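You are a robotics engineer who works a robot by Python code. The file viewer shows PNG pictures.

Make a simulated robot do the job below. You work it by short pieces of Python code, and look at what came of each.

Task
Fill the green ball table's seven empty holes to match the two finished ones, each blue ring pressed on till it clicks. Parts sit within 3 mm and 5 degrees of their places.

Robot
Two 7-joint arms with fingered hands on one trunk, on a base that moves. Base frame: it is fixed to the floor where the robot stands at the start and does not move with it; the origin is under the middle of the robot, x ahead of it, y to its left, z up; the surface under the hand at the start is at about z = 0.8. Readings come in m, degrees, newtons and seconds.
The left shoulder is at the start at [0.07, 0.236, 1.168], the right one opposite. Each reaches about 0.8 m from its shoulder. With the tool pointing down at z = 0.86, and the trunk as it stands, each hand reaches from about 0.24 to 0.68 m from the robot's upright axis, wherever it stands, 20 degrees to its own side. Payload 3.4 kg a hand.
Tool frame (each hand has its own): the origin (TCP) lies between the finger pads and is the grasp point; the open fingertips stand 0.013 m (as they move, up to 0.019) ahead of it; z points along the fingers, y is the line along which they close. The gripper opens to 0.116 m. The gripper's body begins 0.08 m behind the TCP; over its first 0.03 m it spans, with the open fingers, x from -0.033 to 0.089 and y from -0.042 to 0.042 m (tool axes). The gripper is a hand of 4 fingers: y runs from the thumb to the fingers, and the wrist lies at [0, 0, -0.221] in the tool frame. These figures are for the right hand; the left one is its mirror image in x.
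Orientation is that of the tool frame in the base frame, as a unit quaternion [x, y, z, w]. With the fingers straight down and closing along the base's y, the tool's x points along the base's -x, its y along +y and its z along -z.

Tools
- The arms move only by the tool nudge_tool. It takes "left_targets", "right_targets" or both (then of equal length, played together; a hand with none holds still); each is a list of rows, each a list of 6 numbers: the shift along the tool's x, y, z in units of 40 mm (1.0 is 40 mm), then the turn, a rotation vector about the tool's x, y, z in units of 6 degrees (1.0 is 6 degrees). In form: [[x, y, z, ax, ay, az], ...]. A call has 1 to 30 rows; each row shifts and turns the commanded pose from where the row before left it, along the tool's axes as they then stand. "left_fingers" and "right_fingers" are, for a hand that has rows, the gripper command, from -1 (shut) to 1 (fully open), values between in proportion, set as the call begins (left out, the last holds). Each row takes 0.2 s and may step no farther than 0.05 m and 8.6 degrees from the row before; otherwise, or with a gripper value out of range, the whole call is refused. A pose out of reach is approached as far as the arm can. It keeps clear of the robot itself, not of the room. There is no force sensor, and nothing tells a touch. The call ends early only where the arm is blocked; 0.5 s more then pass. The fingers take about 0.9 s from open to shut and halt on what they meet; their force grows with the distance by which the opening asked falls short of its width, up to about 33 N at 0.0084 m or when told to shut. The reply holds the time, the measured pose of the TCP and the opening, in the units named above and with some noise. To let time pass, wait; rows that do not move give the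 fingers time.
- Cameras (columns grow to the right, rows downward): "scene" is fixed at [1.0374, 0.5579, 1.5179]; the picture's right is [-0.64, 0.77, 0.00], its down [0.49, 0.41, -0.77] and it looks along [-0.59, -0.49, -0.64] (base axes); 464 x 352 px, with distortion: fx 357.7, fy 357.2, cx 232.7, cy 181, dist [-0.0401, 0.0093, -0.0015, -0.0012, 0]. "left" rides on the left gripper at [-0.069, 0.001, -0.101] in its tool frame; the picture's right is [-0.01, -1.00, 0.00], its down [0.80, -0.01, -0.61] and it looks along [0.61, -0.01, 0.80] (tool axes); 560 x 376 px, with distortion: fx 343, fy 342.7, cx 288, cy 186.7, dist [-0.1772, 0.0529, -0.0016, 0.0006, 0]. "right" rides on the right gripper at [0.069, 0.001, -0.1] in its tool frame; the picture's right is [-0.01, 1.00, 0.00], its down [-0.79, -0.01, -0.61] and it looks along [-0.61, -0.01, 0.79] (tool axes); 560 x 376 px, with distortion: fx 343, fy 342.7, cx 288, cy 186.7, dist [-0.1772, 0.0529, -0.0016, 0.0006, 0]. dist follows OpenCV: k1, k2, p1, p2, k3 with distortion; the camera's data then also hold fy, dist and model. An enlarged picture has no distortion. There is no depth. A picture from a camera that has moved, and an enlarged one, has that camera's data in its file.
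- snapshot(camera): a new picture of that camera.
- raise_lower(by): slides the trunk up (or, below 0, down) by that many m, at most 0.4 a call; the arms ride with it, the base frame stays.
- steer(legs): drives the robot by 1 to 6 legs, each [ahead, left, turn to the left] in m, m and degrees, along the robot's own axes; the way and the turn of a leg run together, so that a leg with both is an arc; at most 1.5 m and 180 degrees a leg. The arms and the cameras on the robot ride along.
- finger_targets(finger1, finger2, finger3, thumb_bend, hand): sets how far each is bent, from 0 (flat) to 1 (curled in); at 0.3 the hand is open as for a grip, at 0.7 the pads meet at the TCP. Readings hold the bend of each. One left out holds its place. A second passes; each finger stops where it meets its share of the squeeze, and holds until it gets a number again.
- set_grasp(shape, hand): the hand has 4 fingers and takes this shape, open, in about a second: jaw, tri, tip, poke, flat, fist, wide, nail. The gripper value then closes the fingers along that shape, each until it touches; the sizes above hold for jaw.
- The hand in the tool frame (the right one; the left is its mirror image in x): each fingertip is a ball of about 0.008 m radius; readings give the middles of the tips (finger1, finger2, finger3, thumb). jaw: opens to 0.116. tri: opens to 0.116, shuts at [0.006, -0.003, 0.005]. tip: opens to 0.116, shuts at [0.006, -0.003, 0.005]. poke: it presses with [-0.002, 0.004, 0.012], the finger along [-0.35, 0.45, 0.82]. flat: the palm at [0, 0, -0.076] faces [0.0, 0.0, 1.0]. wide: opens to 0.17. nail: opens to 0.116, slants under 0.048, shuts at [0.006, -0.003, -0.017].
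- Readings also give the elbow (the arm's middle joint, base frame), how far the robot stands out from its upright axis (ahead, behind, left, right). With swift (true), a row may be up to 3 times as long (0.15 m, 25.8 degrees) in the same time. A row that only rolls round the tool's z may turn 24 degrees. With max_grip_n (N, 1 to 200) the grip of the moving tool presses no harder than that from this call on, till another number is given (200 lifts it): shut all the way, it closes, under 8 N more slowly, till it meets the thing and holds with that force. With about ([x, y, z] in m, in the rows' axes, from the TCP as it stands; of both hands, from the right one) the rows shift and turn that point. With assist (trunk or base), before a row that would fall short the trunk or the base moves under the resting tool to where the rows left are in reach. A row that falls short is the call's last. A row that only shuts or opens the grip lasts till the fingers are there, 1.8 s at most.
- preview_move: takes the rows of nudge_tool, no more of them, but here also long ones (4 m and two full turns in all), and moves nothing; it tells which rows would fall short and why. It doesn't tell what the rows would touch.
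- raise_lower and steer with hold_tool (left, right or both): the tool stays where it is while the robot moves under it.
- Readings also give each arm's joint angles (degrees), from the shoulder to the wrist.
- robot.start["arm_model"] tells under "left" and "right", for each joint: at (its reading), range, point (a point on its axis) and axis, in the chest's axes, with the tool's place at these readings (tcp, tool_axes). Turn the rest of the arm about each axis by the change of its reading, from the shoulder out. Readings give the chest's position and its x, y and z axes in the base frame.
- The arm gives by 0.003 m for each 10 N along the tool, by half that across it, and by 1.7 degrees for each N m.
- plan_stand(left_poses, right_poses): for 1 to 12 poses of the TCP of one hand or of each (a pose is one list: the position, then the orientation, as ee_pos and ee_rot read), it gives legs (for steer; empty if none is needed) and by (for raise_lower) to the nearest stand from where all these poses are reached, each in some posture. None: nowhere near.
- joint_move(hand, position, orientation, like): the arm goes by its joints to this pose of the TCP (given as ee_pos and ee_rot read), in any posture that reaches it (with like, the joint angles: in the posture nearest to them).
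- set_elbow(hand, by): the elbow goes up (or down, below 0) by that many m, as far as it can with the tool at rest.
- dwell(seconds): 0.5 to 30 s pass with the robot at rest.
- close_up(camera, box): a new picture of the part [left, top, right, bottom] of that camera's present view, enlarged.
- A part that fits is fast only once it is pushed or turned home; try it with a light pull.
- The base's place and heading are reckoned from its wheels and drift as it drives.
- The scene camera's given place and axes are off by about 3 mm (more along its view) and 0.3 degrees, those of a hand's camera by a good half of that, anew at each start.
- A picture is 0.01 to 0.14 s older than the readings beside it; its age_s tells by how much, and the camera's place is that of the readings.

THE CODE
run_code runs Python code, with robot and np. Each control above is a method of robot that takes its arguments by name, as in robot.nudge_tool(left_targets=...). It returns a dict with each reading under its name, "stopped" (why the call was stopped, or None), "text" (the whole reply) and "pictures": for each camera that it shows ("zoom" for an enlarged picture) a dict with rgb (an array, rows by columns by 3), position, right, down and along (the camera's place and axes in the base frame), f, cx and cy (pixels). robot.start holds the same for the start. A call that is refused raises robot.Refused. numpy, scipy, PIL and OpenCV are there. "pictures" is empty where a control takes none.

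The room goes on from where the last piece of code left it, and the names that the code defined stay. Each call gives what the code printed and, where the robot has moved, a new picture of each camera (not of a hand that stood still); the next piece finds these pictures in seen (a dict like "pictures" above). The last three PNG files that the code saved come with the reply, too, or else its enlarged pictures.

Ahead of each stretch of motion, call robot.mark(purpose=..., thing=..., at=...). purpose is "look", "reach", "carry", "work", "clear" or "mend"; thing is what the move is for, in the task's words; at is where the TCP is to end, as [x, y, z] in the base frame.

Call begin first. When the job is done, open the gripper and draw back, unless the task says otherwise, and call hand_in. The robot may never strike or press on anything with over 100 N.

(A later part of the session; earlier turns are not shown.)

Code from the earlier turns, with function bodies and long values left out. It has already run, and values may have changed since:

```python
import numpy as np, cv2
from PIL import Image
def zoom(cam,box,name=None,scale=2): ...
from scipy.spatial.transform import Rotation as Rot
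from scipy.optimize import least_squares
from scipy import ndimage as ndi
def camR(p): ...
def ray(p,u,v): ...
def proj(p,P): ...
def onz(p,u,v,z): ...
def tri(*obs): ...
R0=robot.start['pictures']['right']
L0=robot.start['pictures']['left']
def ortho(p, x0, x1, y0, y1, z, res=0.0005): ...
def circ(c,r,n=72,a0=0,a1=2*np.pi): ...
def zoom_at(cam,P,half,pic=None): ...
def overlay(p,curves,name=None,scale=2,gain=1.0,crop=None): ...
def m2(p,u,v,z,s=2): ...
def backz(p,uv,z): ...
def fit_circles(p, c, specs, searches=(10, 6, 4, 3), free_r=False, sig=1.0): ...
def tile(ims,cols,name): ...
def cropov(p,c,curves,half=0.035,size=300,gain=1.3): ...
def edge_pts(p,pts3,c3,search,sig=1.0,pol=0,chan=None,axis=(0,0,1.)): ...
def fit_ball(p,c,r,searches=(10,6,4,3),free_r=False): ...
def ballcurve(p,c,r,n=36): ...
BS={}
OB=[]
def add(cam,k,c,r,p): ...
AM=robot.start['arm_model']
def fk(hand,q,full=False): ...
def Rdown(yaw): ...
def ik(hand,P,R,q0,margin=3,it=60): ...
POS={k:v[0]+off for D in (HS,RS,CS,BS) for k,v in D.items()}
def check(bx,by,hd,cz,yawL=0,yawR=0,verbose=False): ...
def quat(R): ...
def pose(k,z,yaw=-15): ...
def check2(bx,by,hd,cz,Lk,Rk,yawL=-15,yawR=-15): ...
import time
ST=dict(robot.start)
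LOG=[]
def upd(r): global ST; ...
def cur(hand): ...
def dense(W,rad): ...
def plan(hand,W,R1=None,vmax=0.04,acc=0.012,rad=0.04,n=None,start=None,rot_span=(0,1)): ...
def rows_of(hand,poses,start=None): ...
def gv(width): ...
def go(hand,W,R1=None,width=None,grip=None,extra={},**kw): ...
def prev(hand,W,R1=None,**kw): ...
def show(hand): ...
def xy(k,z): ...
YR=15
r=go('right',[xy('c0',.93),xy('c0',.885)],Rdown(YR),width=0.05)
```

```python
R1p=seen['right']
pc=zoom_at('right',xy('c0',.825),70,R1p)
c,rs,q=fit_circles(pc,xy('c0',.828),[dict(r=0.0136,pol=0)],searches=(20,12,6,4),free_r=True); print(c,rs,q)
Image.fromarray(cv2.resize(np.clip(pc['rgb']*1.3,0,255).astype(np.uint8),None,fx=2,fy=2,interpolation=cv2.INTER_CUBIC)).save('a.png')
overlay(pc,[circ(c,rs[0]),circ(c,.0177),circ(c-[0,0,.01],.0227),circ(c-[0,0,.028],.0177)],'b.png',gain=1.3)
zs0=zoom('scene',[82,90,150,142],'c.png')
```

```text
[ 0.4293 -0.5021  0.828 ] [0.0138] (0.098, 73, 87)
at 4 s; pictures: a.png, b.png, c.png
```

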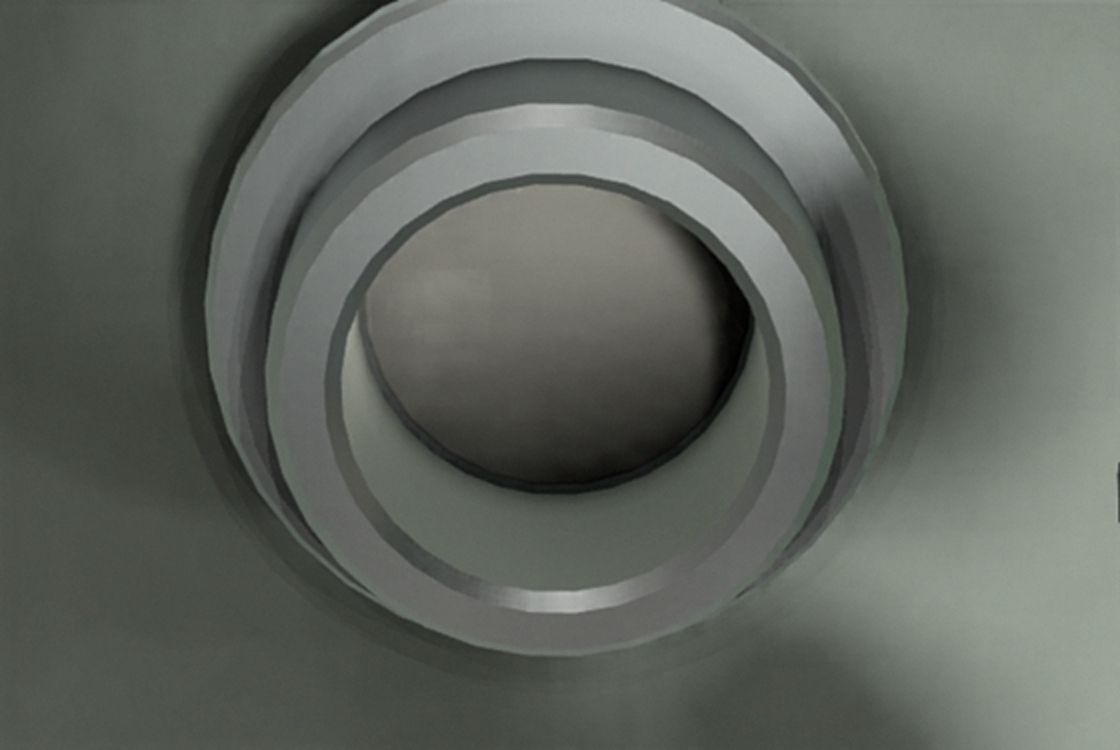

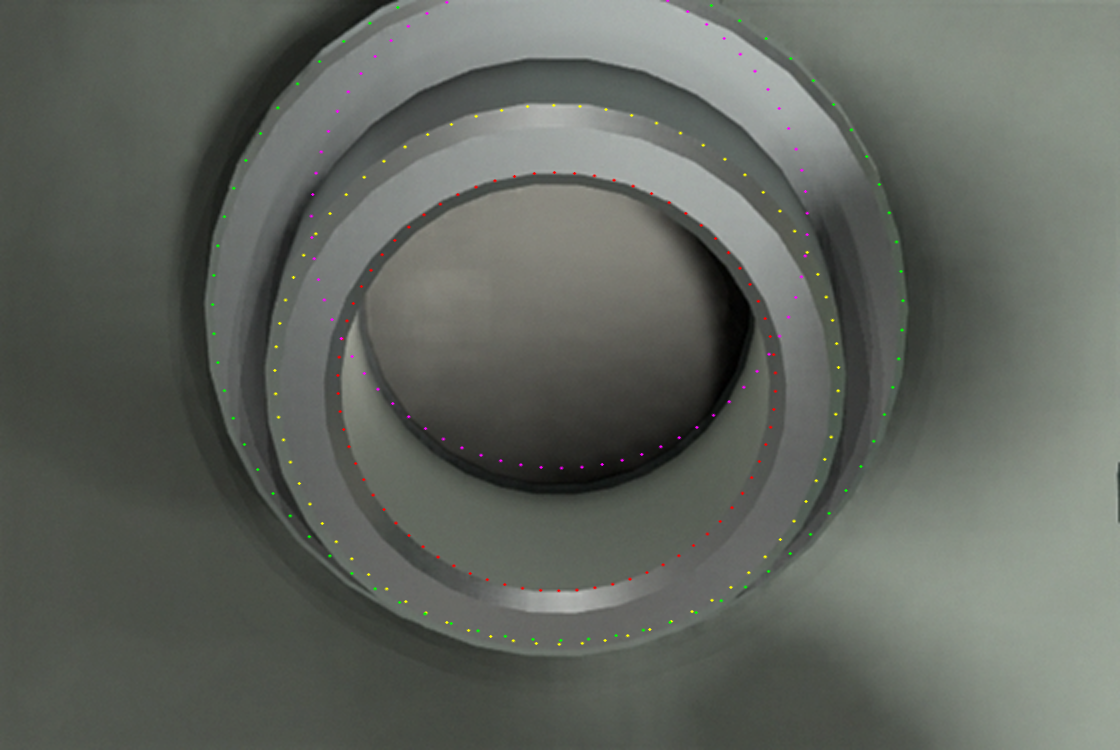

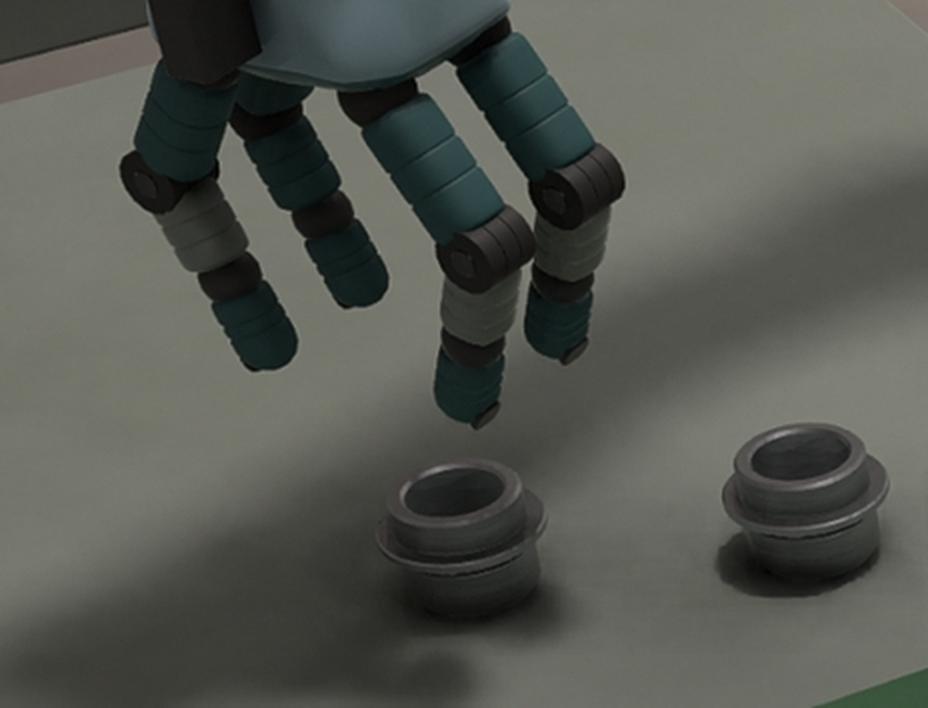

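```python
def basis(axis,toward):
    a=np.array(axis,float);a/=np.linalg.norm(a); e1=toward-a*(toward@a); e1/=np.linalg.norm(e1); return e1,np.cross(a,e1),a
def mpts(p,c,m,axis=(0,0,1.),n=None):
    # angle 0 = side nearest the camera
    e1,e2,a=basis(axis,np.array(p['position'])-c); out=[]
    for s in m:
        a0,a1=np.radians(s.get('ang',(-180,180))); N=n or max(8,int(abs(a1-a0)/(2*np.pi)*s.get('n',96)))
        t=np.linspace(a0,a1,N,endpoint=False)+(a1-a0)/N/2
        cc=c+a*s['dz']; out.append((cc+s['r']*(np.cos(t)[:,None]*e1+np.sin(t)[:,None]*e2),cc))
    return out
def fingermask(p):
    im=cv2.GaussianBlur(p['rgb'],(0,0),1.5).astype(float); r,g,b=im[...,0],im[...,1],im[...,2]
    m=(g>1.3*r+3)&(b>1.25*r+3)&(b<1.3*g)&(b>0.88*g)
    m=ndi.binary_opening(m,iterations=2)
    return ndi.binary_dilation(m,iterations=4)
def fit_model(p,c,m,free='xy',searches=(6,4,3,2),axis=(0,0,1.),sig=0.9,freedims=(),mask=True,verbose=False):
    c=np.array(c,float); axis=np.array(axis,float); m=[dict(s) for s in m]; fm=fingermask(p) if mask else None
    o=np.array(p['position'])
    for se in searches:
        E=[]
        for s,(pts,cc) in zip(m,mpts(p,c,m,axis)):
            uv,w=edge_pts(p,pts,cc,se,sig,s.get('pol',0),s.get('chan'),axis=axis)
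            if fm is not None and len(uv):
                k=~fm[np.clip(uv[:,1].round().astype(int),0,fm.shape[0]-1),np.clip(uv[:,0].round().astype(int),0,fm.shape[1]-1)]; uv=uv[k]
            d=np.stack([(uv[:,0]-p['cx'])/p['f'],(uv[:,1]-p['cy'])/p['f'],np.ones(len(uv))],1)@camR(p); E.append(d)
        def unpack(x):
            cc=c.copy(); cc[:2]+=x[:2]*1e-3; i=2; ax=axis.copy(); mm=[dict(s) for s in m]
            if 'z' in free: cc[2]+=x[i]*1e-3;i+=1
            if 't' in free: ax=ax+np.r_[x[i:i+2]*0.02,0]; ax/=np.linalg.norm(ax); i+=2
            for j,key in freedims: mm[j][key]+=x[i]*1e-3;i+=1
            return cc,ax,mm
        def res(x):
            cc,ax,mm=unpack(x); R=[]
            for s,d in zip(mm,E):
                c2=cc+ax*s['dz']; P=o+d*(((c2-o)@ax)/(d@ax))[:,None]; R.append((np.linalg.norm(P-c2,axis=1)-s['r'])*1000)
            return np.concatenate(R)
        nx=2+('z' in free)+2*('t' in free)+len(freedims)
        ot=least_squares(res,np.zeros(nx),loss='cauchy',f_scale=0.12); r=res(ot.x)
        c,axis,m=unpack(ot.x)
    return dict(c=c,axis=axis,m=m,q=(round(float(np.median(np.abs(r))),3),int((np.abs(r)<0.25).sum()),len(r)))
def drawm(p,f,size=500,half=0.032,gain=1.3): return cropov(p,f['c']-[0,0,.004],[a for a,b in mpts(p,f['c'],[dict(s,n=48) for s in f['m']],f['axis'])],half,size,gain)
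pc=zoom_at('right',xy('c0',.821),85,R1p)
CUP=[dict(r=.01435,dz=0),dict(r=.0172,dz=0),dict(r=.0135,dz=-.0009,ang=(60,300)),dict(r=.0181,dz=-.0009,ang=(-100,100)),dict(r=.0181,dz=-.009,ang=(-60,60)),dict(r=.0231,dz=-.0105,ang=(-110,110))]
f=fit_model(pc,[0.4299,-0.502,.828],CUP[:2],searches=(4,3,2),freedims=[(0,'r'),(1,'r')]); print(f)
f=fit_model(pc,f['c'],f['m']+CUP[2:],searches=(4,3,2),freedims=[(0,'r'),(1,'r'),(2,'r'),(2,'dz'),(3,'r'),(3,'dz'),(4,'r'),(4,'dz'),(5,'r'),(5,'dz')]); print(f)
Image.fromarray(drawm(pc,f,1000)).save('a.png'); fc0=f
pb=zoom_at('right',xy('b0',.8125),47,R1p); Image.fromarray(cv2.resize(pb['rgb'],None,fx=2,fy=2)).save('b.png')
```

```text
{'c': array([ 0.4301, -0.502 ,  0.828 ]), 'axis': array([0., 0., 1.]), 'm': [{'r': np.float64(0.014533146361710377), 'dz': 0}, {'r': np.float64(0.01732166364034372), 'dz': 0}], 'q': (0.023, 159, 170)}
{'c': array([ 0.4301, -0.502 ,  0.828 ]), 'axis': array([0., 0., 1.]), 'm': [{'r': np.float64(0.014533151194502917), 'dz': 0}, {'r': np.float64(0.017326790344275006), 'dz': 0}, {'r': np.float64(0.013560963304974355), 'dz': np.float64(-0.0011527384154590022), 'ang': (60, 300)}, {'r': np.float64(0.01835078855789411), 'dz': np.float64(-0.0009854976945309103), 'ang': (-100, 100)}, {'r': np.float64(0.018365038759661775), 'dz': np.float64(-0.009928202168140532), 'ang': (-60, 60)}, {'r': np.float64(0.023270315586017824), 'dz': np.float64(-0.010985257749533963), 'ang': (-110, 110)}], 'q': (0.027, 346, 374)}
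at 4 s; pictures: a.png, b.png
```

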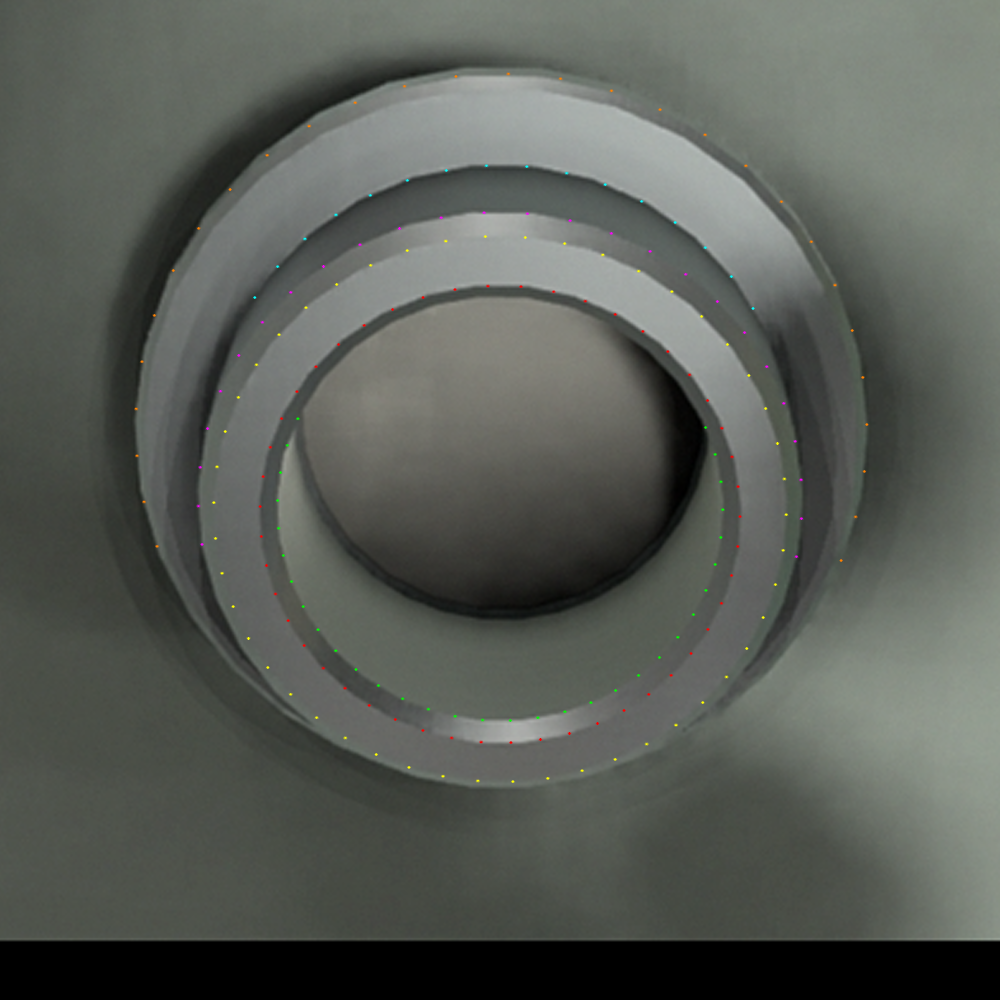

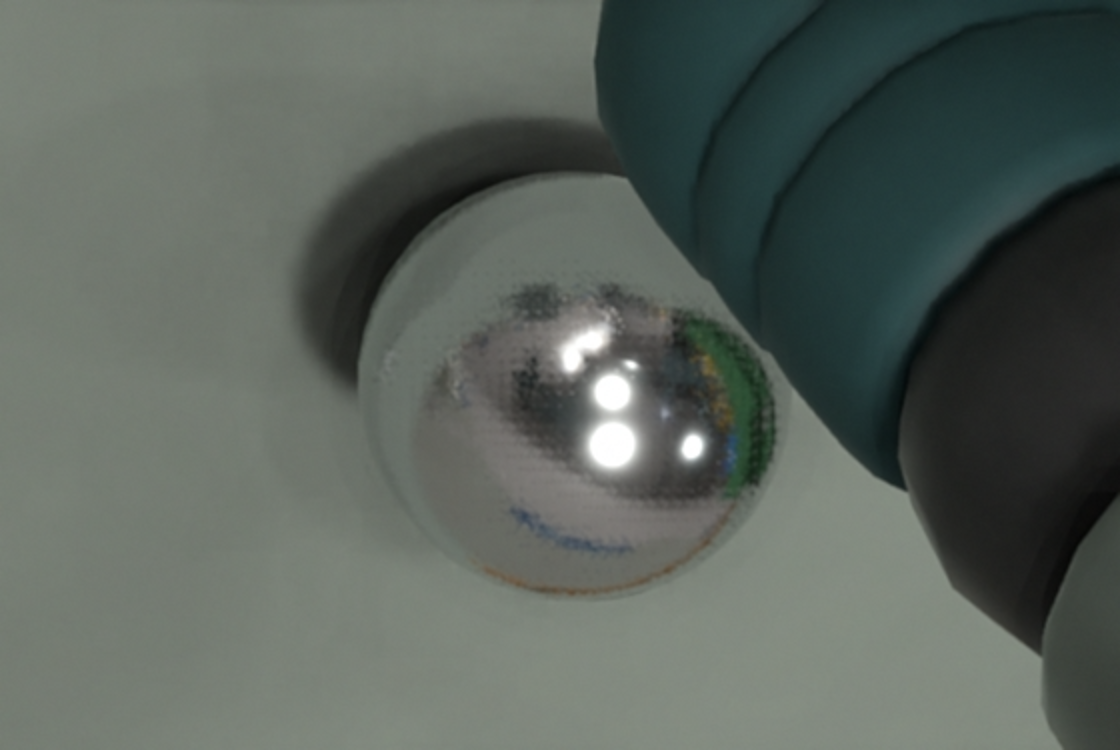

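```python
def grads(p,sig=1.0):
    img=np.sqrt(p['rgb'].astype(np.float32)+4)*12
    return ndi.gaussian_filter(img,(sig,sig,0),order=(0,1,0)),ndi.gaussian_filter(img,(sig,sig,0),order=(1,0,0))
def curve_score(p,G,curves,shifts,cap=2.5,fm=None):
    # curves: list of (pts, centre, axis); shifts: Nx3
    pts=np.vstack([a for a,b,ax in curves]); T=np.vstack([np.cross(a-b,ax) for a,b,ax in curves])
    uv=proj(p,pts); t=proj(p,pts+T*0.01)-uv; t/=np.linalg.norm(t,axis=1)[:,None]; n=np.stack([t[:,1],-t[:,0]],1).astype(np.float32); t=t.astype(np.float32)
    U=proj(p,(pts[None]+shifts[:,None]).reshape(-1,3)).astype(np.float32).reshape(len(shifts),len(pts),2)
    out=[]
    for i in range(0,len(shifts),20000):
        u,v=np.ascontiguousarray(U[i:i+20000,:,0]),np.ascontiguousarray(U[i:i+20000,:,1])
        gx=cv2.remap(G[0],u,v,cv2.INTER_LINEAR);gy=cv2.remap(G[1],u,v,cv2.INTER_LINEAR)
        gn=np.linalg.norm(gx*n[None,:,0,None]+gy*n[None,:,1,None],axis=2); gt=np.linalg.norm(gx*t[None,:,0,None]+gy*t[None,:,1,None],axis=2)
        s=np.maximum(gn-1.5*gt,0); s=s/(s+cap)
        if fm is not None: s=s*(1-cv2.remap(fm.astype(np.float32),u,v,cv2.INTER_NEAREST))
        out.append(s.mean(1))
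    return np.concatenate(out)
def grid(rng,step,zr=0,zs=1):
    a=np.arange(-rng,rng+1e-9,step); z=np.arange(-zr,zr+1e-9,zs) if zr else [0.]
    return np.array(np.meshgrid(a,a,z,indexing='ij')).reshape(3,-1).T
def find_ball(p,c,r=0.0127,rng=0.006,rs=None,sig=1.0):
    c=np.array(c,float);G=grads(p,sig);fm=fingermask(p);best=None
    mmpp=np.linalg.norm(c-p['position'])/p['f']
    for rr in (rs if rs is not None else [r]):
        cc=c.copy()
        for g in (grid(rng,max(mmpp*0.8,rng/45)),grid(mmpp*1.5,mmpp*0.2)):
            d=cc-p['position']; d/=np.linalg.norm(d)
            s=curve_score(p,G,[(ballcurve(p,cc,rr,90),cc,d)],g,1.5,fm); cc=cc+g[s.argmax()]
        if best is None or s.max()>best[2]: best=(cc,rr,float(s.max()))
    return best
def find_model(p,c,m,rng=0.005,zr=0,axis=(0,0,1.),sig=1.2):
    c=np.array(c,float);G=grads(p,sig);fm=fingermask(p); mmpp=np.linalg.norm(c-p['position'])/p['f']
    g=grid(rng,max(mmpp*1.2,rng/30))
    if zr:
        d=c-p['position']; d=d/d[2]; g=np.vstack([g+d*z for z in np.arange(-zr,zr+1e-9,0.001)])
    s=curve_score(p,G,[(a,b,np.array(axis)) for a,b in mpts(p,c,[dict(x,n=40) for x in m],axis)],g,3,fm)
    return c+g[s.argmax()]
ims=[];BF={}
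RR=np.arange(0.0120,0.0135,0.0001)
for nm,p,c in [('b0R1',pb,xy('b0',.8125))]+[(k+'R0',p,c) for cam,k,c,r,p in OB if k[0]=='b']+[(k+'S',BS[k][2],BS[k][0]) for k in BS]:
    c,r,s=find_ball(p,c,rng=0.008,rs=RR); BF[nm]=(c,r,p); print(nm,c,round(r,4),round(s,2)); ims.append(cropov(p,c,[ballcurve(p,c,r)],0.025))
tile(ims,4,'a.png')
def tri2(*a):
    return tri(*[(p,*proj(p,c)[0]) for c,p in a])
print(tri2((BF['b0R1'][0],pb),(BF['b0R0'][0],BF['b0R0'][2])))
```

```text
b0R1 [ 0.514  -0.4374  0.8125] 0.0124 0.6
b0R0 [ 0.5122 -0.44    0.8125] 0.0125 0.67
b2R0 [ 0.6885 -0.0222  0.8125] 0.0122 0.51
b1R0 [ 0.8006 -0.0996  0.8125] 0.0125 0.7
b0S [ 0.5173 -0.4404  0.8125] 0.0121 0.75
b1S [ 0.8042 -0.0994  0.8125] 0.0124 0.77
b2S [ 0.6956 -0.0178  0.8125] 0.0123 0.77
b3S [0.3661 0.0425 0.8125] 0.0126 0.76
b4S [0.533  0.1409 0.8125] 0.0125 0.8
b5S [0.4256 0.2714 0.8125] 0.0125 0.72
b6S [0.6419 0.2477 0.8125] 0.0124 0.71
(array([ 0.5118, -0.4386,  0.815 ]), [np.float64(0.00010827180740243397), np.float64(0.00010827180740249096)])
at 4 s; pictures: a.png
```

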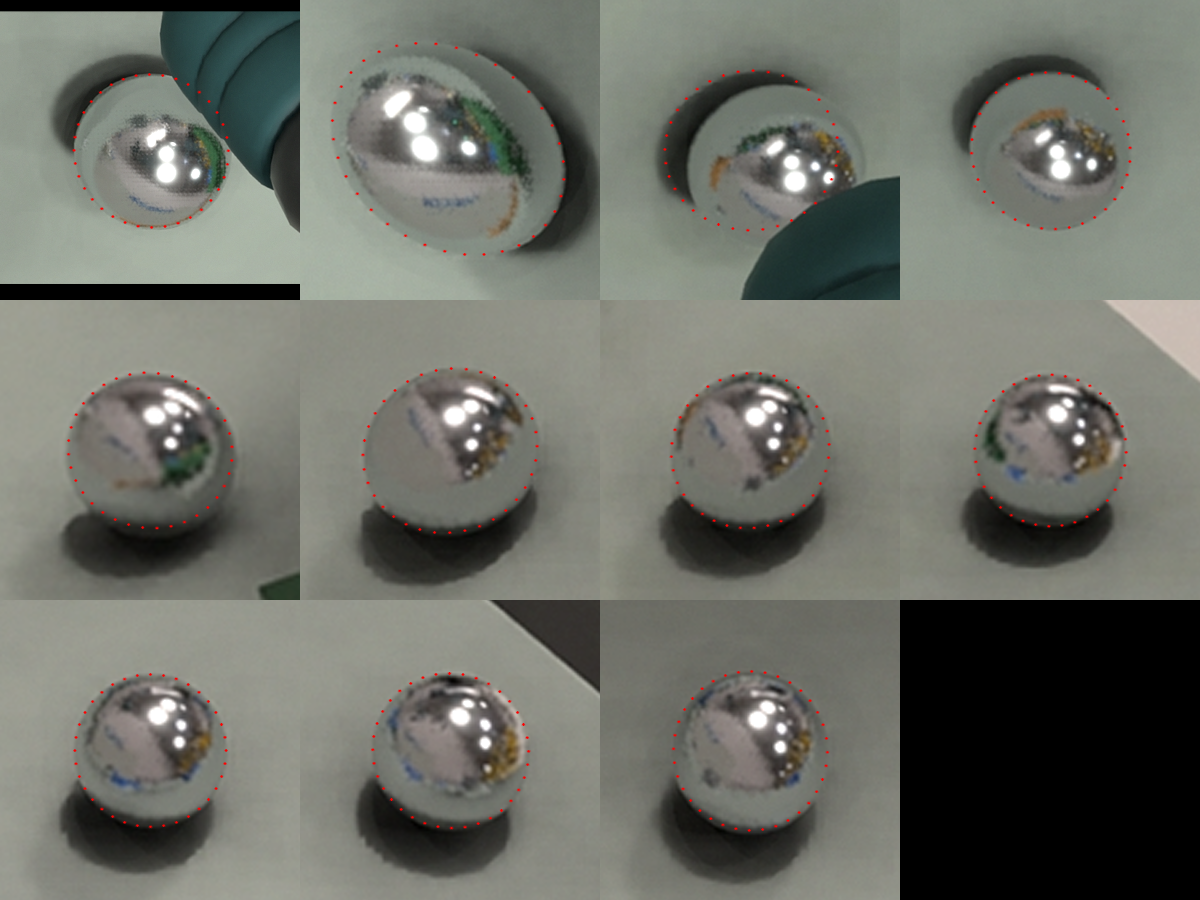

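```python
k_=0.981
CUP=[dict(s,r=float(s['r'])*k_,dz=float(s['dz'])*k_) for s in fc0['m']]
f=fit_model(pc,onz(pc,*proj(pc,fc0['c'])[0],0.831),CUP,free='xyz'); print(f['c'],f['q'])
C0=f['c']
def shut(hand,grip,width=0.0):
    return upd(robot.nudge_tool(**{hand+'_targets':[[0]*6],hand+'_fingers':gv(width)},max_grip_n=grip))
r=go('right',[np.r_[C0[:2],0.834]],Rdown(YR),width=0.034,acc=0.008); show('right')
r=shut('right',15); show('right')
def intool(hand,P):
    p,R=cur(hand); return R.T@(np.array(P)-p)
def meas_cup(hand,c0,pic=None,half=115,free='xyz',rng=0.004,zr=0.003,name='a.png',axis=(0,0,1.)):
    p=zoom_at(hand,np.array(c0)-[0,0,.005],half,pic)
    c=find_model(p,c0,CUP,rng,zr,axis); f=fit_model(p,c,CUP,free='xyz',searches=(4,3,2),axis=axis)
    if 't' in free: f=fit_model(p,f['c'],CUP,free='xyzt',searches=(3,2,2),axis=axis)
    f['p']=p
    if name: Image.fromarray(drawm(p,f,700,0.04)).save(name)
    return f
f=meas_cup('right',C0,free='xyzt'); print(f['c'],f['axis'],f['q'],'tool',intool('right',f['c']))
zs0=zoom('scene',[82,98,150,150],'c.png')
```

```text
[ 0.4289 -0.5023  0.831 ] (0.026, 347, 368)
right t 5.3 P [ 0.4308 -0.5004  0.8339] rpy [ 0.14  0.21 14.93] w 0.0341 q [66.1, 80.9, -82.8, 86.6, -92.7, 73.4, 81.0] chest [0.0017, -0.0006, 1.1707]
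   tips [[0.0194, 0.0242, 0.0035], [-0.0188, 0.0238, 0.0038], [-0.019, -0.0248, 0.0047], [0.018, -0.0245, 0.0036]] bend [0.59, 0.59, 0.59, 0.58]
right t 6.6 P [ 0.431  -0.5005  0.8339] rpy [ 0.14  0.21 14.93] w 0.0169 q [66.1, 80.9, -82.8, 86.6, -92.7, 73.4, 81.0] chest [0.0017, -0.0006, 1.1707]
   tips [[0.019, 0.017, 0.0052], [-0.0191, 0.0159, 0.0051], [-0.0189, -0.0148, 0.0043], [0.0195, -0.0165, 0.0033]] bend [0.64, 0.64, 0.65, 0.64]
[ 0.4282 -0.5022  0.8307] [-0.0026  0.0001  1.    ] (0.031, 292, 297) tool [ 0.0031 -0.001   0.0032]
at 7 s; pictures: scene, right, a.png, c.png
```

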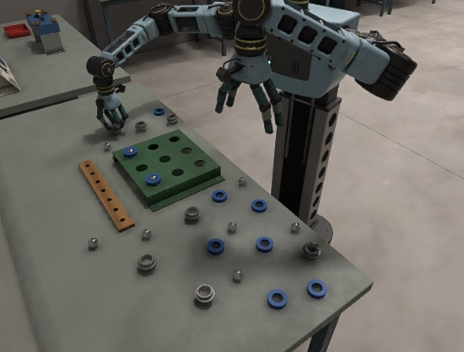

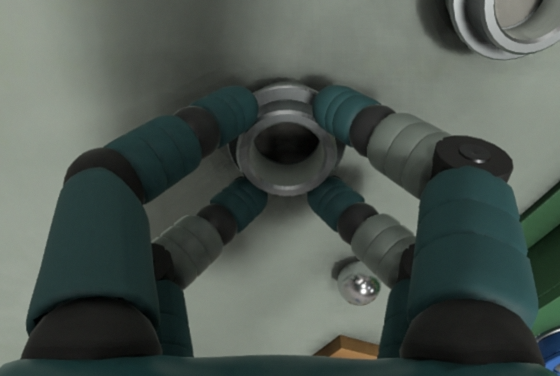

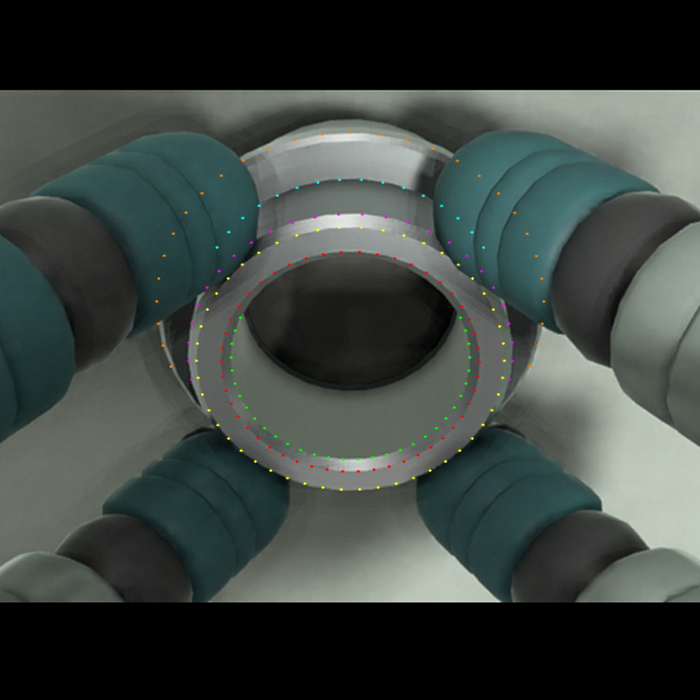

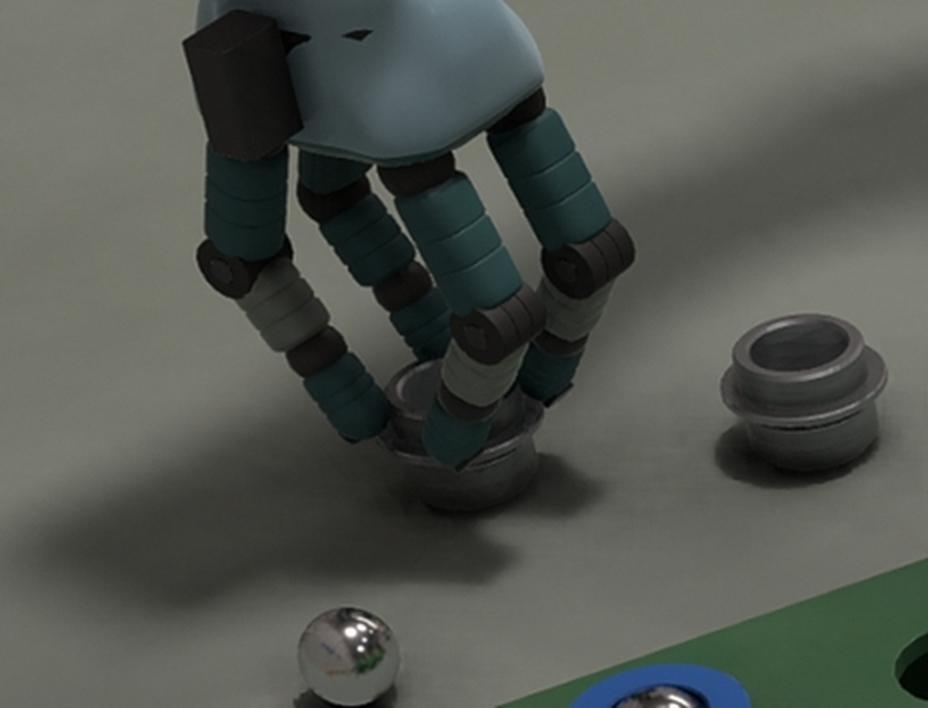

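```python
def toolpic(p,hand,st):
    # picture data expressed in the tool frame (nominal mount)
    P=np.array(st[hand+'_ee_pos']);R=Rot.from_quat(st[hand+'_ee_rot']).as_matrix()
    q=dict(p); q['position']=R.T@(np.array(p['position'])-P)
    for k in('right','down','along'): q[k]=R.T@np.array(p[k])
    return q
for p,st in ((R0,robot.start),(R1p,LOG[0]),(seen['right'],ST)):
    q=toolpic(p,'right',st); print(q['position'],q['right'],q['down'],q['along'])
ims=[]
for p,st in ((R0,robot.start),(R1p,LOG[0]),(zoom('right',[160,60,410,228]),ST)):
    q=toolpic(p,'right',st)
    for t in st['right_fingertips']:
        t=np.array(t); ims.append(cropov(q,t,[ballcurve(q,t,.008),t[None]],0.016,300,1.6))
tile(ims,4,'a.png')
```

```text
[ 0.0681 -0.0006 -0.0997] [-0.0104  1.      0.0015] [-0.7938 -0.0074 -0.6081] [-0.6081 -0.0075  0.7939]
[ 0.0649  0.0011 -0.0992] [-0.01    1.     -0.0012] [-0.7951 -0.0086 -0.6064] [-0.6064 -0.0051  0.7952]
[ 0.0687  0.0002 -0.0994] [-0.0095  0.9999 -0.0003] [-0.7947 -0.0078 -0.6071] [-0.607  -0.0054  0.7946]
at 7 s; pictures: a.png
```

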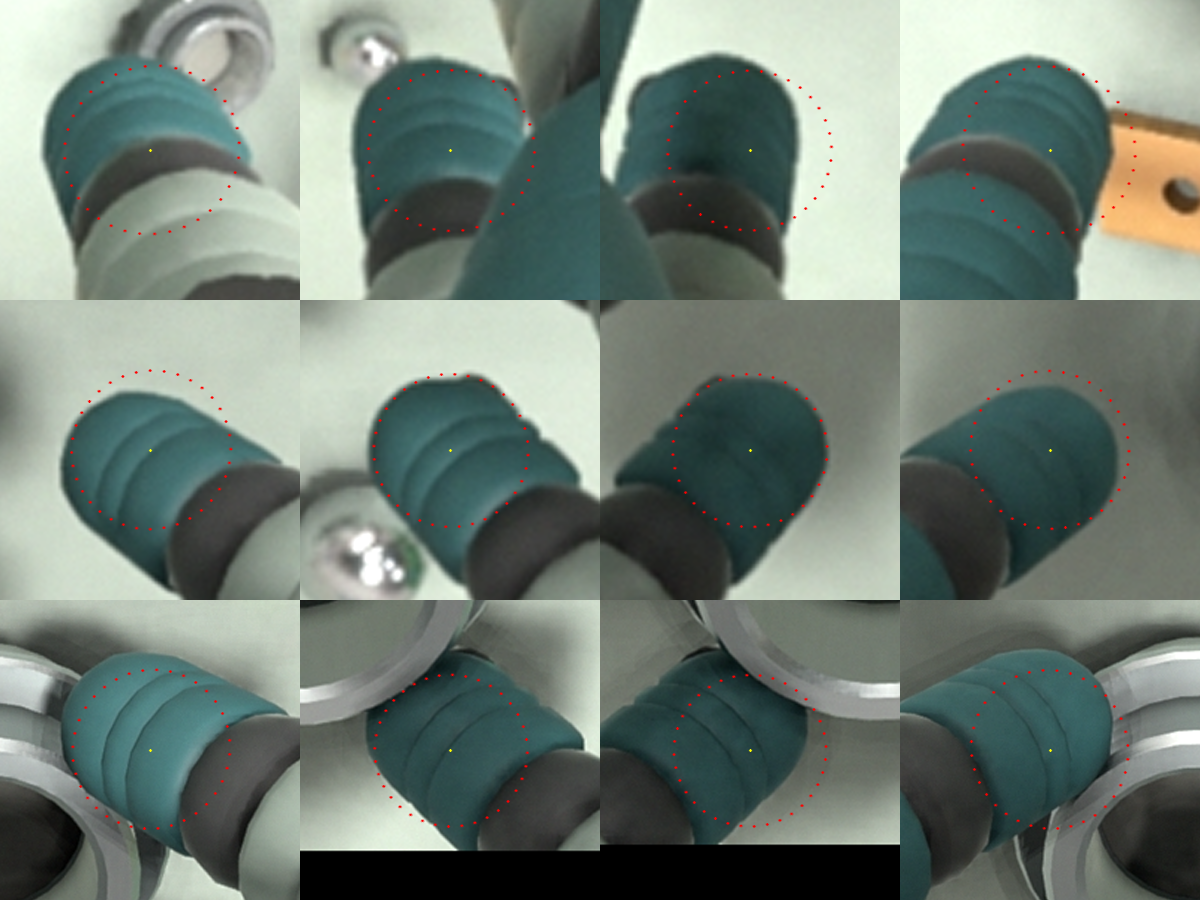

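```python
print(r['pictures'].keys())
for nm,p in list(r['pictures'].items())+[('seen',seen.get('right',R1p)),('zoomnow',f['p']),('R1p',R1p),('pc',pc),('pb',pb)]:
    print(nm,p['position'],p['along'],p.get('age_s'))
for l in [robot.start]+LOG:
    ch=np.array(l['chest position']);A=np.array(l['chest axes']).T
    for h in('right','left'):
        P,R=fk(h,l[h+'_joint angles']); print(l['time'],h,'read',l[h+'_ee_pos'],'fk',ch+A@P,'chest',ch, l['robot x, y, heading'])
```

```text
dict_keys([])
seen [ 0.365  -0.5182  0.9336] [ 0.5845  0.1523 -0.7969] 0.142
zoomnow [ 0.365  -0.5182  0.9336] [ 0.5845  0.1523 -0.7969] 0.142
R1p [ 0.3657 -0.5174  0.9844] [ 0.5886  0.1509 -0.7943] 0.117
pc [ 0.3657 -0.5174  0.9844] [ 0.5886  0.1509 -0.7943] 0.117
pb [ 0.3657 -0.5174  0.9844] [ 0.5886  0.1509 -0.7943] 0.117
0.0 right read [0.4977, -0.2089, 1.08] fk [ 0.4937 -0.2073  1.0817] chest [0.0033 0.001  1.169 ] [-0.001, 0.0, 0.3]
0.0 left read [0.4951, 0.1595, 1.1426] fk [0.4905 0.16   1.1451] chest [0.0033 0.001  1.169 ] [-0.001, 0.0, 0.3]
3.8 right read [0.4289, -0.5018, 0.8853] fk [ 0.4255 -0.5     0.8864] chest [ 0.0016 -0.0006  1.1707] [-0.001, 0.0, 0.3]
3.8 left read [0.4942, 0.1581, 1.144] fk [0.4895 0.1585 1.145 ] chest [ 0.0016 -0.0006  1.1707] [-0.001, 0.0, 0.3]
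5.3 right read [0.4308, -0.5004, 0.8339] fk [ 0.4266 -0.5     0.8355] chest [ 0.0017 -0.0006  1.1707] [-0.001, 0.0, 0.3]
5.3 left read [0.4943, 0.1581, 1.144] fk [0.4897 0.1592 1.145 ] chest [ 0.0017 -0.0006  1.1707] [-0.001, 0.0, 0.3]
6.6 right read [0.431, -0.5005, 0.8339] fk [ 0.4266 -0.5     0.8355] chest [ 0.0017 -0.0006  1.1707] [-0.001, 0.0, 0.3]
6.6 left read [0.4943, 0.158, 1.1439] fk [0.4896 0.1585 1.1449] chest [ 0.0017 -0.0006  1.1707] [-0.001, 0.0, 0.3]
at 7 s; pictures: none, as the robot has not moved
```

```python
MOUNT={'right':dict(pos=np.array([0.0687,0.0006,-0.0997]),R=camR(dict(right=[-0.0100,1,0.0],down=[-0.7945,-0.0079,-0.6072],along=[-0.6072,-0.0061,0.7945])))}
qL=toolpic(L0,'left',robot.start); print(qL['position'],qL['right'],qL['down'],qL['along'])
MOUNT['left']=dict(pos=np.array([-0.0687,0.001,-0.1007]),R=camR(qL))
def nompic(p,hand):
    q=dict(p); q['position']=MOUNT[hand]['pos']; q['right'],q['down'],q['along']=MOUNT[hand]['R']; return q
def tipfit(q,t,dirv,r=.0083):
    # silhouette arc on the side facing dirv (tool frame)
    t=np.array(t,float);G=grads(q,1.0); mmpp=np.linalg.norm(t-q['position'])/q['f']; cc=t.copy()
    for g in (grid(0.004,0.00025),grid(0.0004,0.00005)):
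        d=cc-q['position']; d/=np.linalg.norm(d); B=ballcurve(q,cc,r,120); dv=dirv-d*(dirv@d); dv/=np.linalg.norm(dv)
        k=((B-cc)@dv)>r*0.15
        s=curve_score(q,G,[(B[k],cc,d)],g,10); cc=cc+g[s.argmax()]
    return cc,B[k],s.max()
def calib_tips(hand,items,name='a.png'):
    ims=[];obs=[]
    for p,tips,use in items:
        q=nompic(p,hand)
        for i in use:
            t=np.array(tips[i]); w=abs(t[1])
            sl=np.interp(w,[0.016,0.033,0.066],[0.55,0.42,0.0])
            cc,B,s=tipfit(q,t,np.array([0,-np.sign(t[1])*sl,1]))
            ims.append(cropov(q,cc,[B[::3]],0.016,300,1.6)); obs.append((t,(cc-q['position'])/np.linalg.norm(cc-q['position']))); print(t,(cc-t)*1000,round(s,2))
    tile(ims,4,name)
    o=least_squares(lambda x:np.concatenate([np.cross(t-MOUNT[hand]['pos']-x*1e-3,d) for t,d in obs])*1000,np.zeros(3),loss='soft_l1',f_scale=0.3)
    print('true cam - nominal (mm, tool)',o.x,'res',np.linalg.norm(o.fun.reshape(-1,3),axis=1).round(2)); return o.x*1e-3
def sym(y,z,hand='right'):
    s=1 if hand=='right' else -1
    return [[s*.019,y,z],[-s*.019,y,z],[-s*.019,-y,z],[s*.019,-y,z]]
pz=zoom('right',[160,60,410,228])
dR=calib_tips('right',[(R0,sym(.0659,.005),range(4)),(R1p,sym(.0327,.0047),range(4)),(pz,[[.019,.017,.0048],0,0,[.019,-.0165,.0043]],[0,3])])
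dL=calib_tips('left',[(L0,sym(.0659,.005,'left'),range(4))],'b.png')
```

```text
[-0.0683  0.0011 -0.1006] [-0.009  -1.      0.0034] [ 0.7944 -0.0092 -0.6073] [ 0.6073 -0.0028  0.7945]
[0.019  0.0659 0.005 ] [ 1.5 -0.8  0. ] 0.55
[-0.019   0.0659  0.005 ] [ 2.1  -0.85  0.  ] 0.66
[-0.019  -0.0659  0.005 ] [ 2.25 -1.7   0.  ] 0.73
[ 0.019  -0.0659  0.005 ] [ 1.5  -1.85  0.  ] 0.66
[0.019  0.0327 0.0047] [ 1.75 -0.6   0.  ] 0.7
[-0.019   0.0327  0.0047] [ 2.8  -0.45  0.  ] 0.65
[-0.019  -0.0327  0.0047] [ 2.7  -1.75  0.  ] 0.53
[ 0.019  -0.0327  0.0047] [ 1.65 -1.6   0.  ] 0.47
[0.019  0.017  0.0048] [ 2.05 -0.6   0.  ] 0.34
[ 0.019  -0.0165  0.0043] [ 2.1 -1.4  0. ] 0.35
true cam - nominal (mm, tool) [-2.4188  1.1674  0.7803] res [0.55 0.25 0.39 0.51 0.4  1.   0.84 0.39 0.44 0.1 ]
[-0.019   0.0659  0.005 ] [0.65 2.5  0.  ] 0.73
[0.019  0.0659 0.005 ] [0.45 2.5  0.  ] 0.73
[ 0.019  -0.0659  0.005 ] [ 0.  -0.3  0. ] 0.74
[-0.019  -0.0659  0.005 ] [ 0.4  -0.25  0.  ] 0.41
true cam - nominal (mm, tool) [ 0.8917 -1.0848  2.0593] res [0.51 0.35 0.7  0.29]
at 7 s; pictures: a.png, b.png
```

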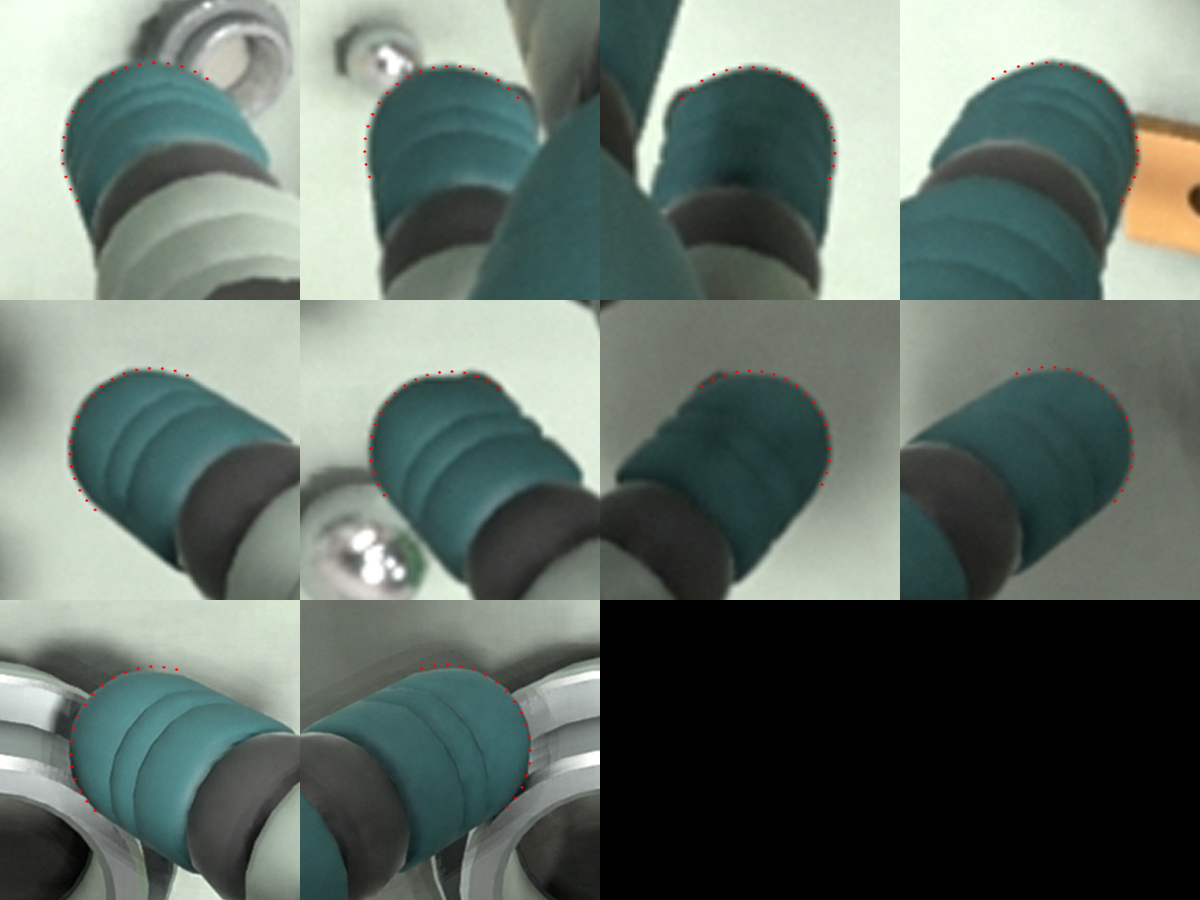

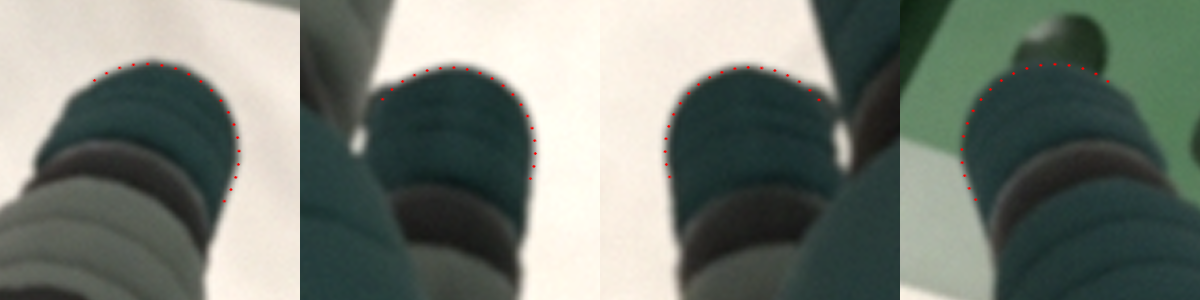

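```python
DC={'right':np.array([-0.0024,0.0012,0.0006]),'left':np.array([0.0005,-0.0011,0.0015])}
def tcp_of(p,hand):
    Rt=camR(p).T@MOUNT[hand]['R']
    return np.array(p.get('pos0',p['position']))-Rt@MOUNT[hand]['pos'],Rt
def fixpic(p,hand):
    if hand=='scene' or 'pos0' in p: return p
    q=dict(p); P,Rt=tcp_of(p,hand); q['pos0']=np.array(p['position']); q['position']=q['pos0']+Rt@DC[hand]; return q
def snap(hand,wait=0.0):
    if wait: time.sleep(wait)
    return fixpic(robot.snapshot(camera=hand)['pictures'][hand],hand)
_zoom_at=zoom_at
def zoom_at(cam,P,half,pic=None):
    return fixpic(_zoom_at(cam,P,half,pic if pic is not None else snap(cam)),cam)
CMD={'right':tcp_of(snap('right'),'right'),'left':cur('left')}
def rpy(R): return Rot.from_matrix(R@np.diag([-1.,1,-1])).as_euler('xyz',degrees=True).round(2)
def play(hand,poses,width=None,grip=None,extra={}):
    rows=rows_of(hand,poses,CMD[hand]); a={hand+'_targets':rows}
    if width is not None: a[hand+'_fingers']=gv(width)
    if grip is not None: a['max_grip_n']=grip
    r=upd(robot.nudge_tool(**a,**extra))
    if r.get('stopped'): print(r['text']); CMD[hand]=cur(hand); raise RuntimeError('stopped')
    CMD[hand]=poses[-1]; return r
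def go(hand,W,R1=None,width=None,grip=None,extra={},**kw):
    return play(hand,plan(hand,W,R1,start=CMD[hand],**kw),width,grip,extra)
def where(hand,wait=0.0,pr=True):
    p=snap(hand,wait); P,R=tcp_of(p,hand)
    if pr: print(hand,'t',ST['time'],'cam-tcp',P,rpy(R),'err mm',((P-CMD[hand][0])*1000).round(1),'read err',((cur(hand)[0]-CMD[hand][0])*1000).round(1),'w',ST[hand+'_grip_width'],'q7',ST[hand+'_joint angles'][6])
    return p,P,R
print(CMD['right'][0],rpy(CMD['right'][1]))
robot.mark(purpose='carry',thing='grey cup',at=xy('h12',.855).tolist())
P=CMD['right'][0]
go('right',[np.r_[P[:2],.905],xy('h12',.905),xy('h12',.888)],rad=0.03,vmax=0.035,acc=0.01)
where('right'); p,P,R=where('right',1.0); show('right')
```

```text
[ 0.4311 -0.5009  0.8336] [ 0.17  0.23 14.96]
right t 9.6 cam-tcp [ 0.4366 -0.2799  0.8896] [ 0.18  0.21 14.81] err mm [ 0.1 -1.5  1.6] read err [-1.6 -1.5  0.5] w 0.0161 q7 120.8
right t 9.6 cam-tcp [ 0.4366 -0.2799  0.8896] [ 0.18  0.21 14.81] err mm [ 0.1 -1.5  1.6] read err [-1.6 -1.5  0.5] w 0.0161 q7 120.8
right t 9.6 P [ 0.435  -0.28    0.8885] rpy [ 0.03  0.23 14.93] w 0.0161 q [75.5, 66.8, -83.2, 112.5, -97.7, 86.1, 120.8] chest [0.0025, 0.0002, 1.1673]
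   tips [[0.019, 0.017, 0.0052], [-0.0191, 0.0159, 0.0051], [-0.0189, -0.0152, 0.004], [0.0207, -0.015, 0.0042]] bend [0.64, 0.65, 0.65, 0.65]
at 10 s; pictures: scene, right
```

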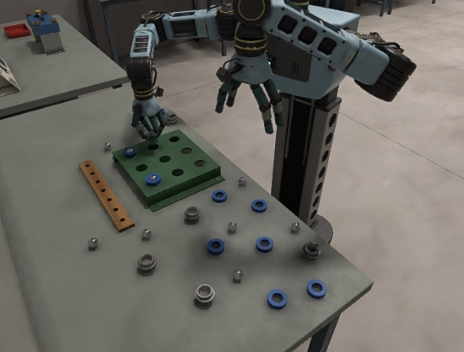

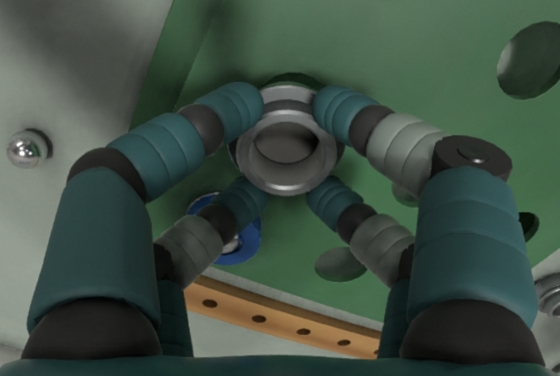

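```python
pH=snap('right')
f=meas_cup('right',P+R@np.array([0.0007,0.0005,0.0035]),pH,free='xyzt',name=None); cupf=f
print('cup',f['c'],f['axis'],f['q'],'tool',R.T@(f['c']-P))
ims=[drawm(f['p'],f,600,0.04)]
HOLE=[dict(r=0.0186,dz=0)]
p1=zoom_at('right',xy('h11',.838),70,pH)
c=find_model(p1,xy('h11',.838),HOLE,0.006,0.005); g=fit_model(p1,c,HOLE,free='xyz'); print('h11',g['c'],g['q']); ims.append(drawm(p1,g,600)); h11f=g
p2=zoom_at('right',xy('h12',.838)+[-.012,0,0],60,pH); Image.fromarray(cv2.resize(np.clip(p2['rgb']*1.6,0,255).astype(np.uint8),None,fx=2,fy=2)).save('b.png')
p3=zoom_at('right',xy('h01',.838),47,pH)
c=find_model(p3,xy('h01',.838),HOLE,0.006,0.005); g=fit_model(p3,c,HOLE,free='xyz'); print('h01',g['c'],g['q']); ims.append(drawm(p3,g,600)); h01f=g
tile(ims,3,'a.png')
zs1=zoom('scene',[118,112,188,165],'c.png')
```

```text
cup [ 0.4358 -0.2796  0.8861] [-0.0029  0.0053  1.    ] (0.029, 283, 290) tool [0.0007 0.0005 0.0035]
h11 [ 0.4669 -0.1891  0.8308] (0.136, 38, 51)
h01 [ 0.5377 -0.2155  0.8399] (0.073, 76, 76)
at 10 s; pictures: b.png, a.png, c.png
```

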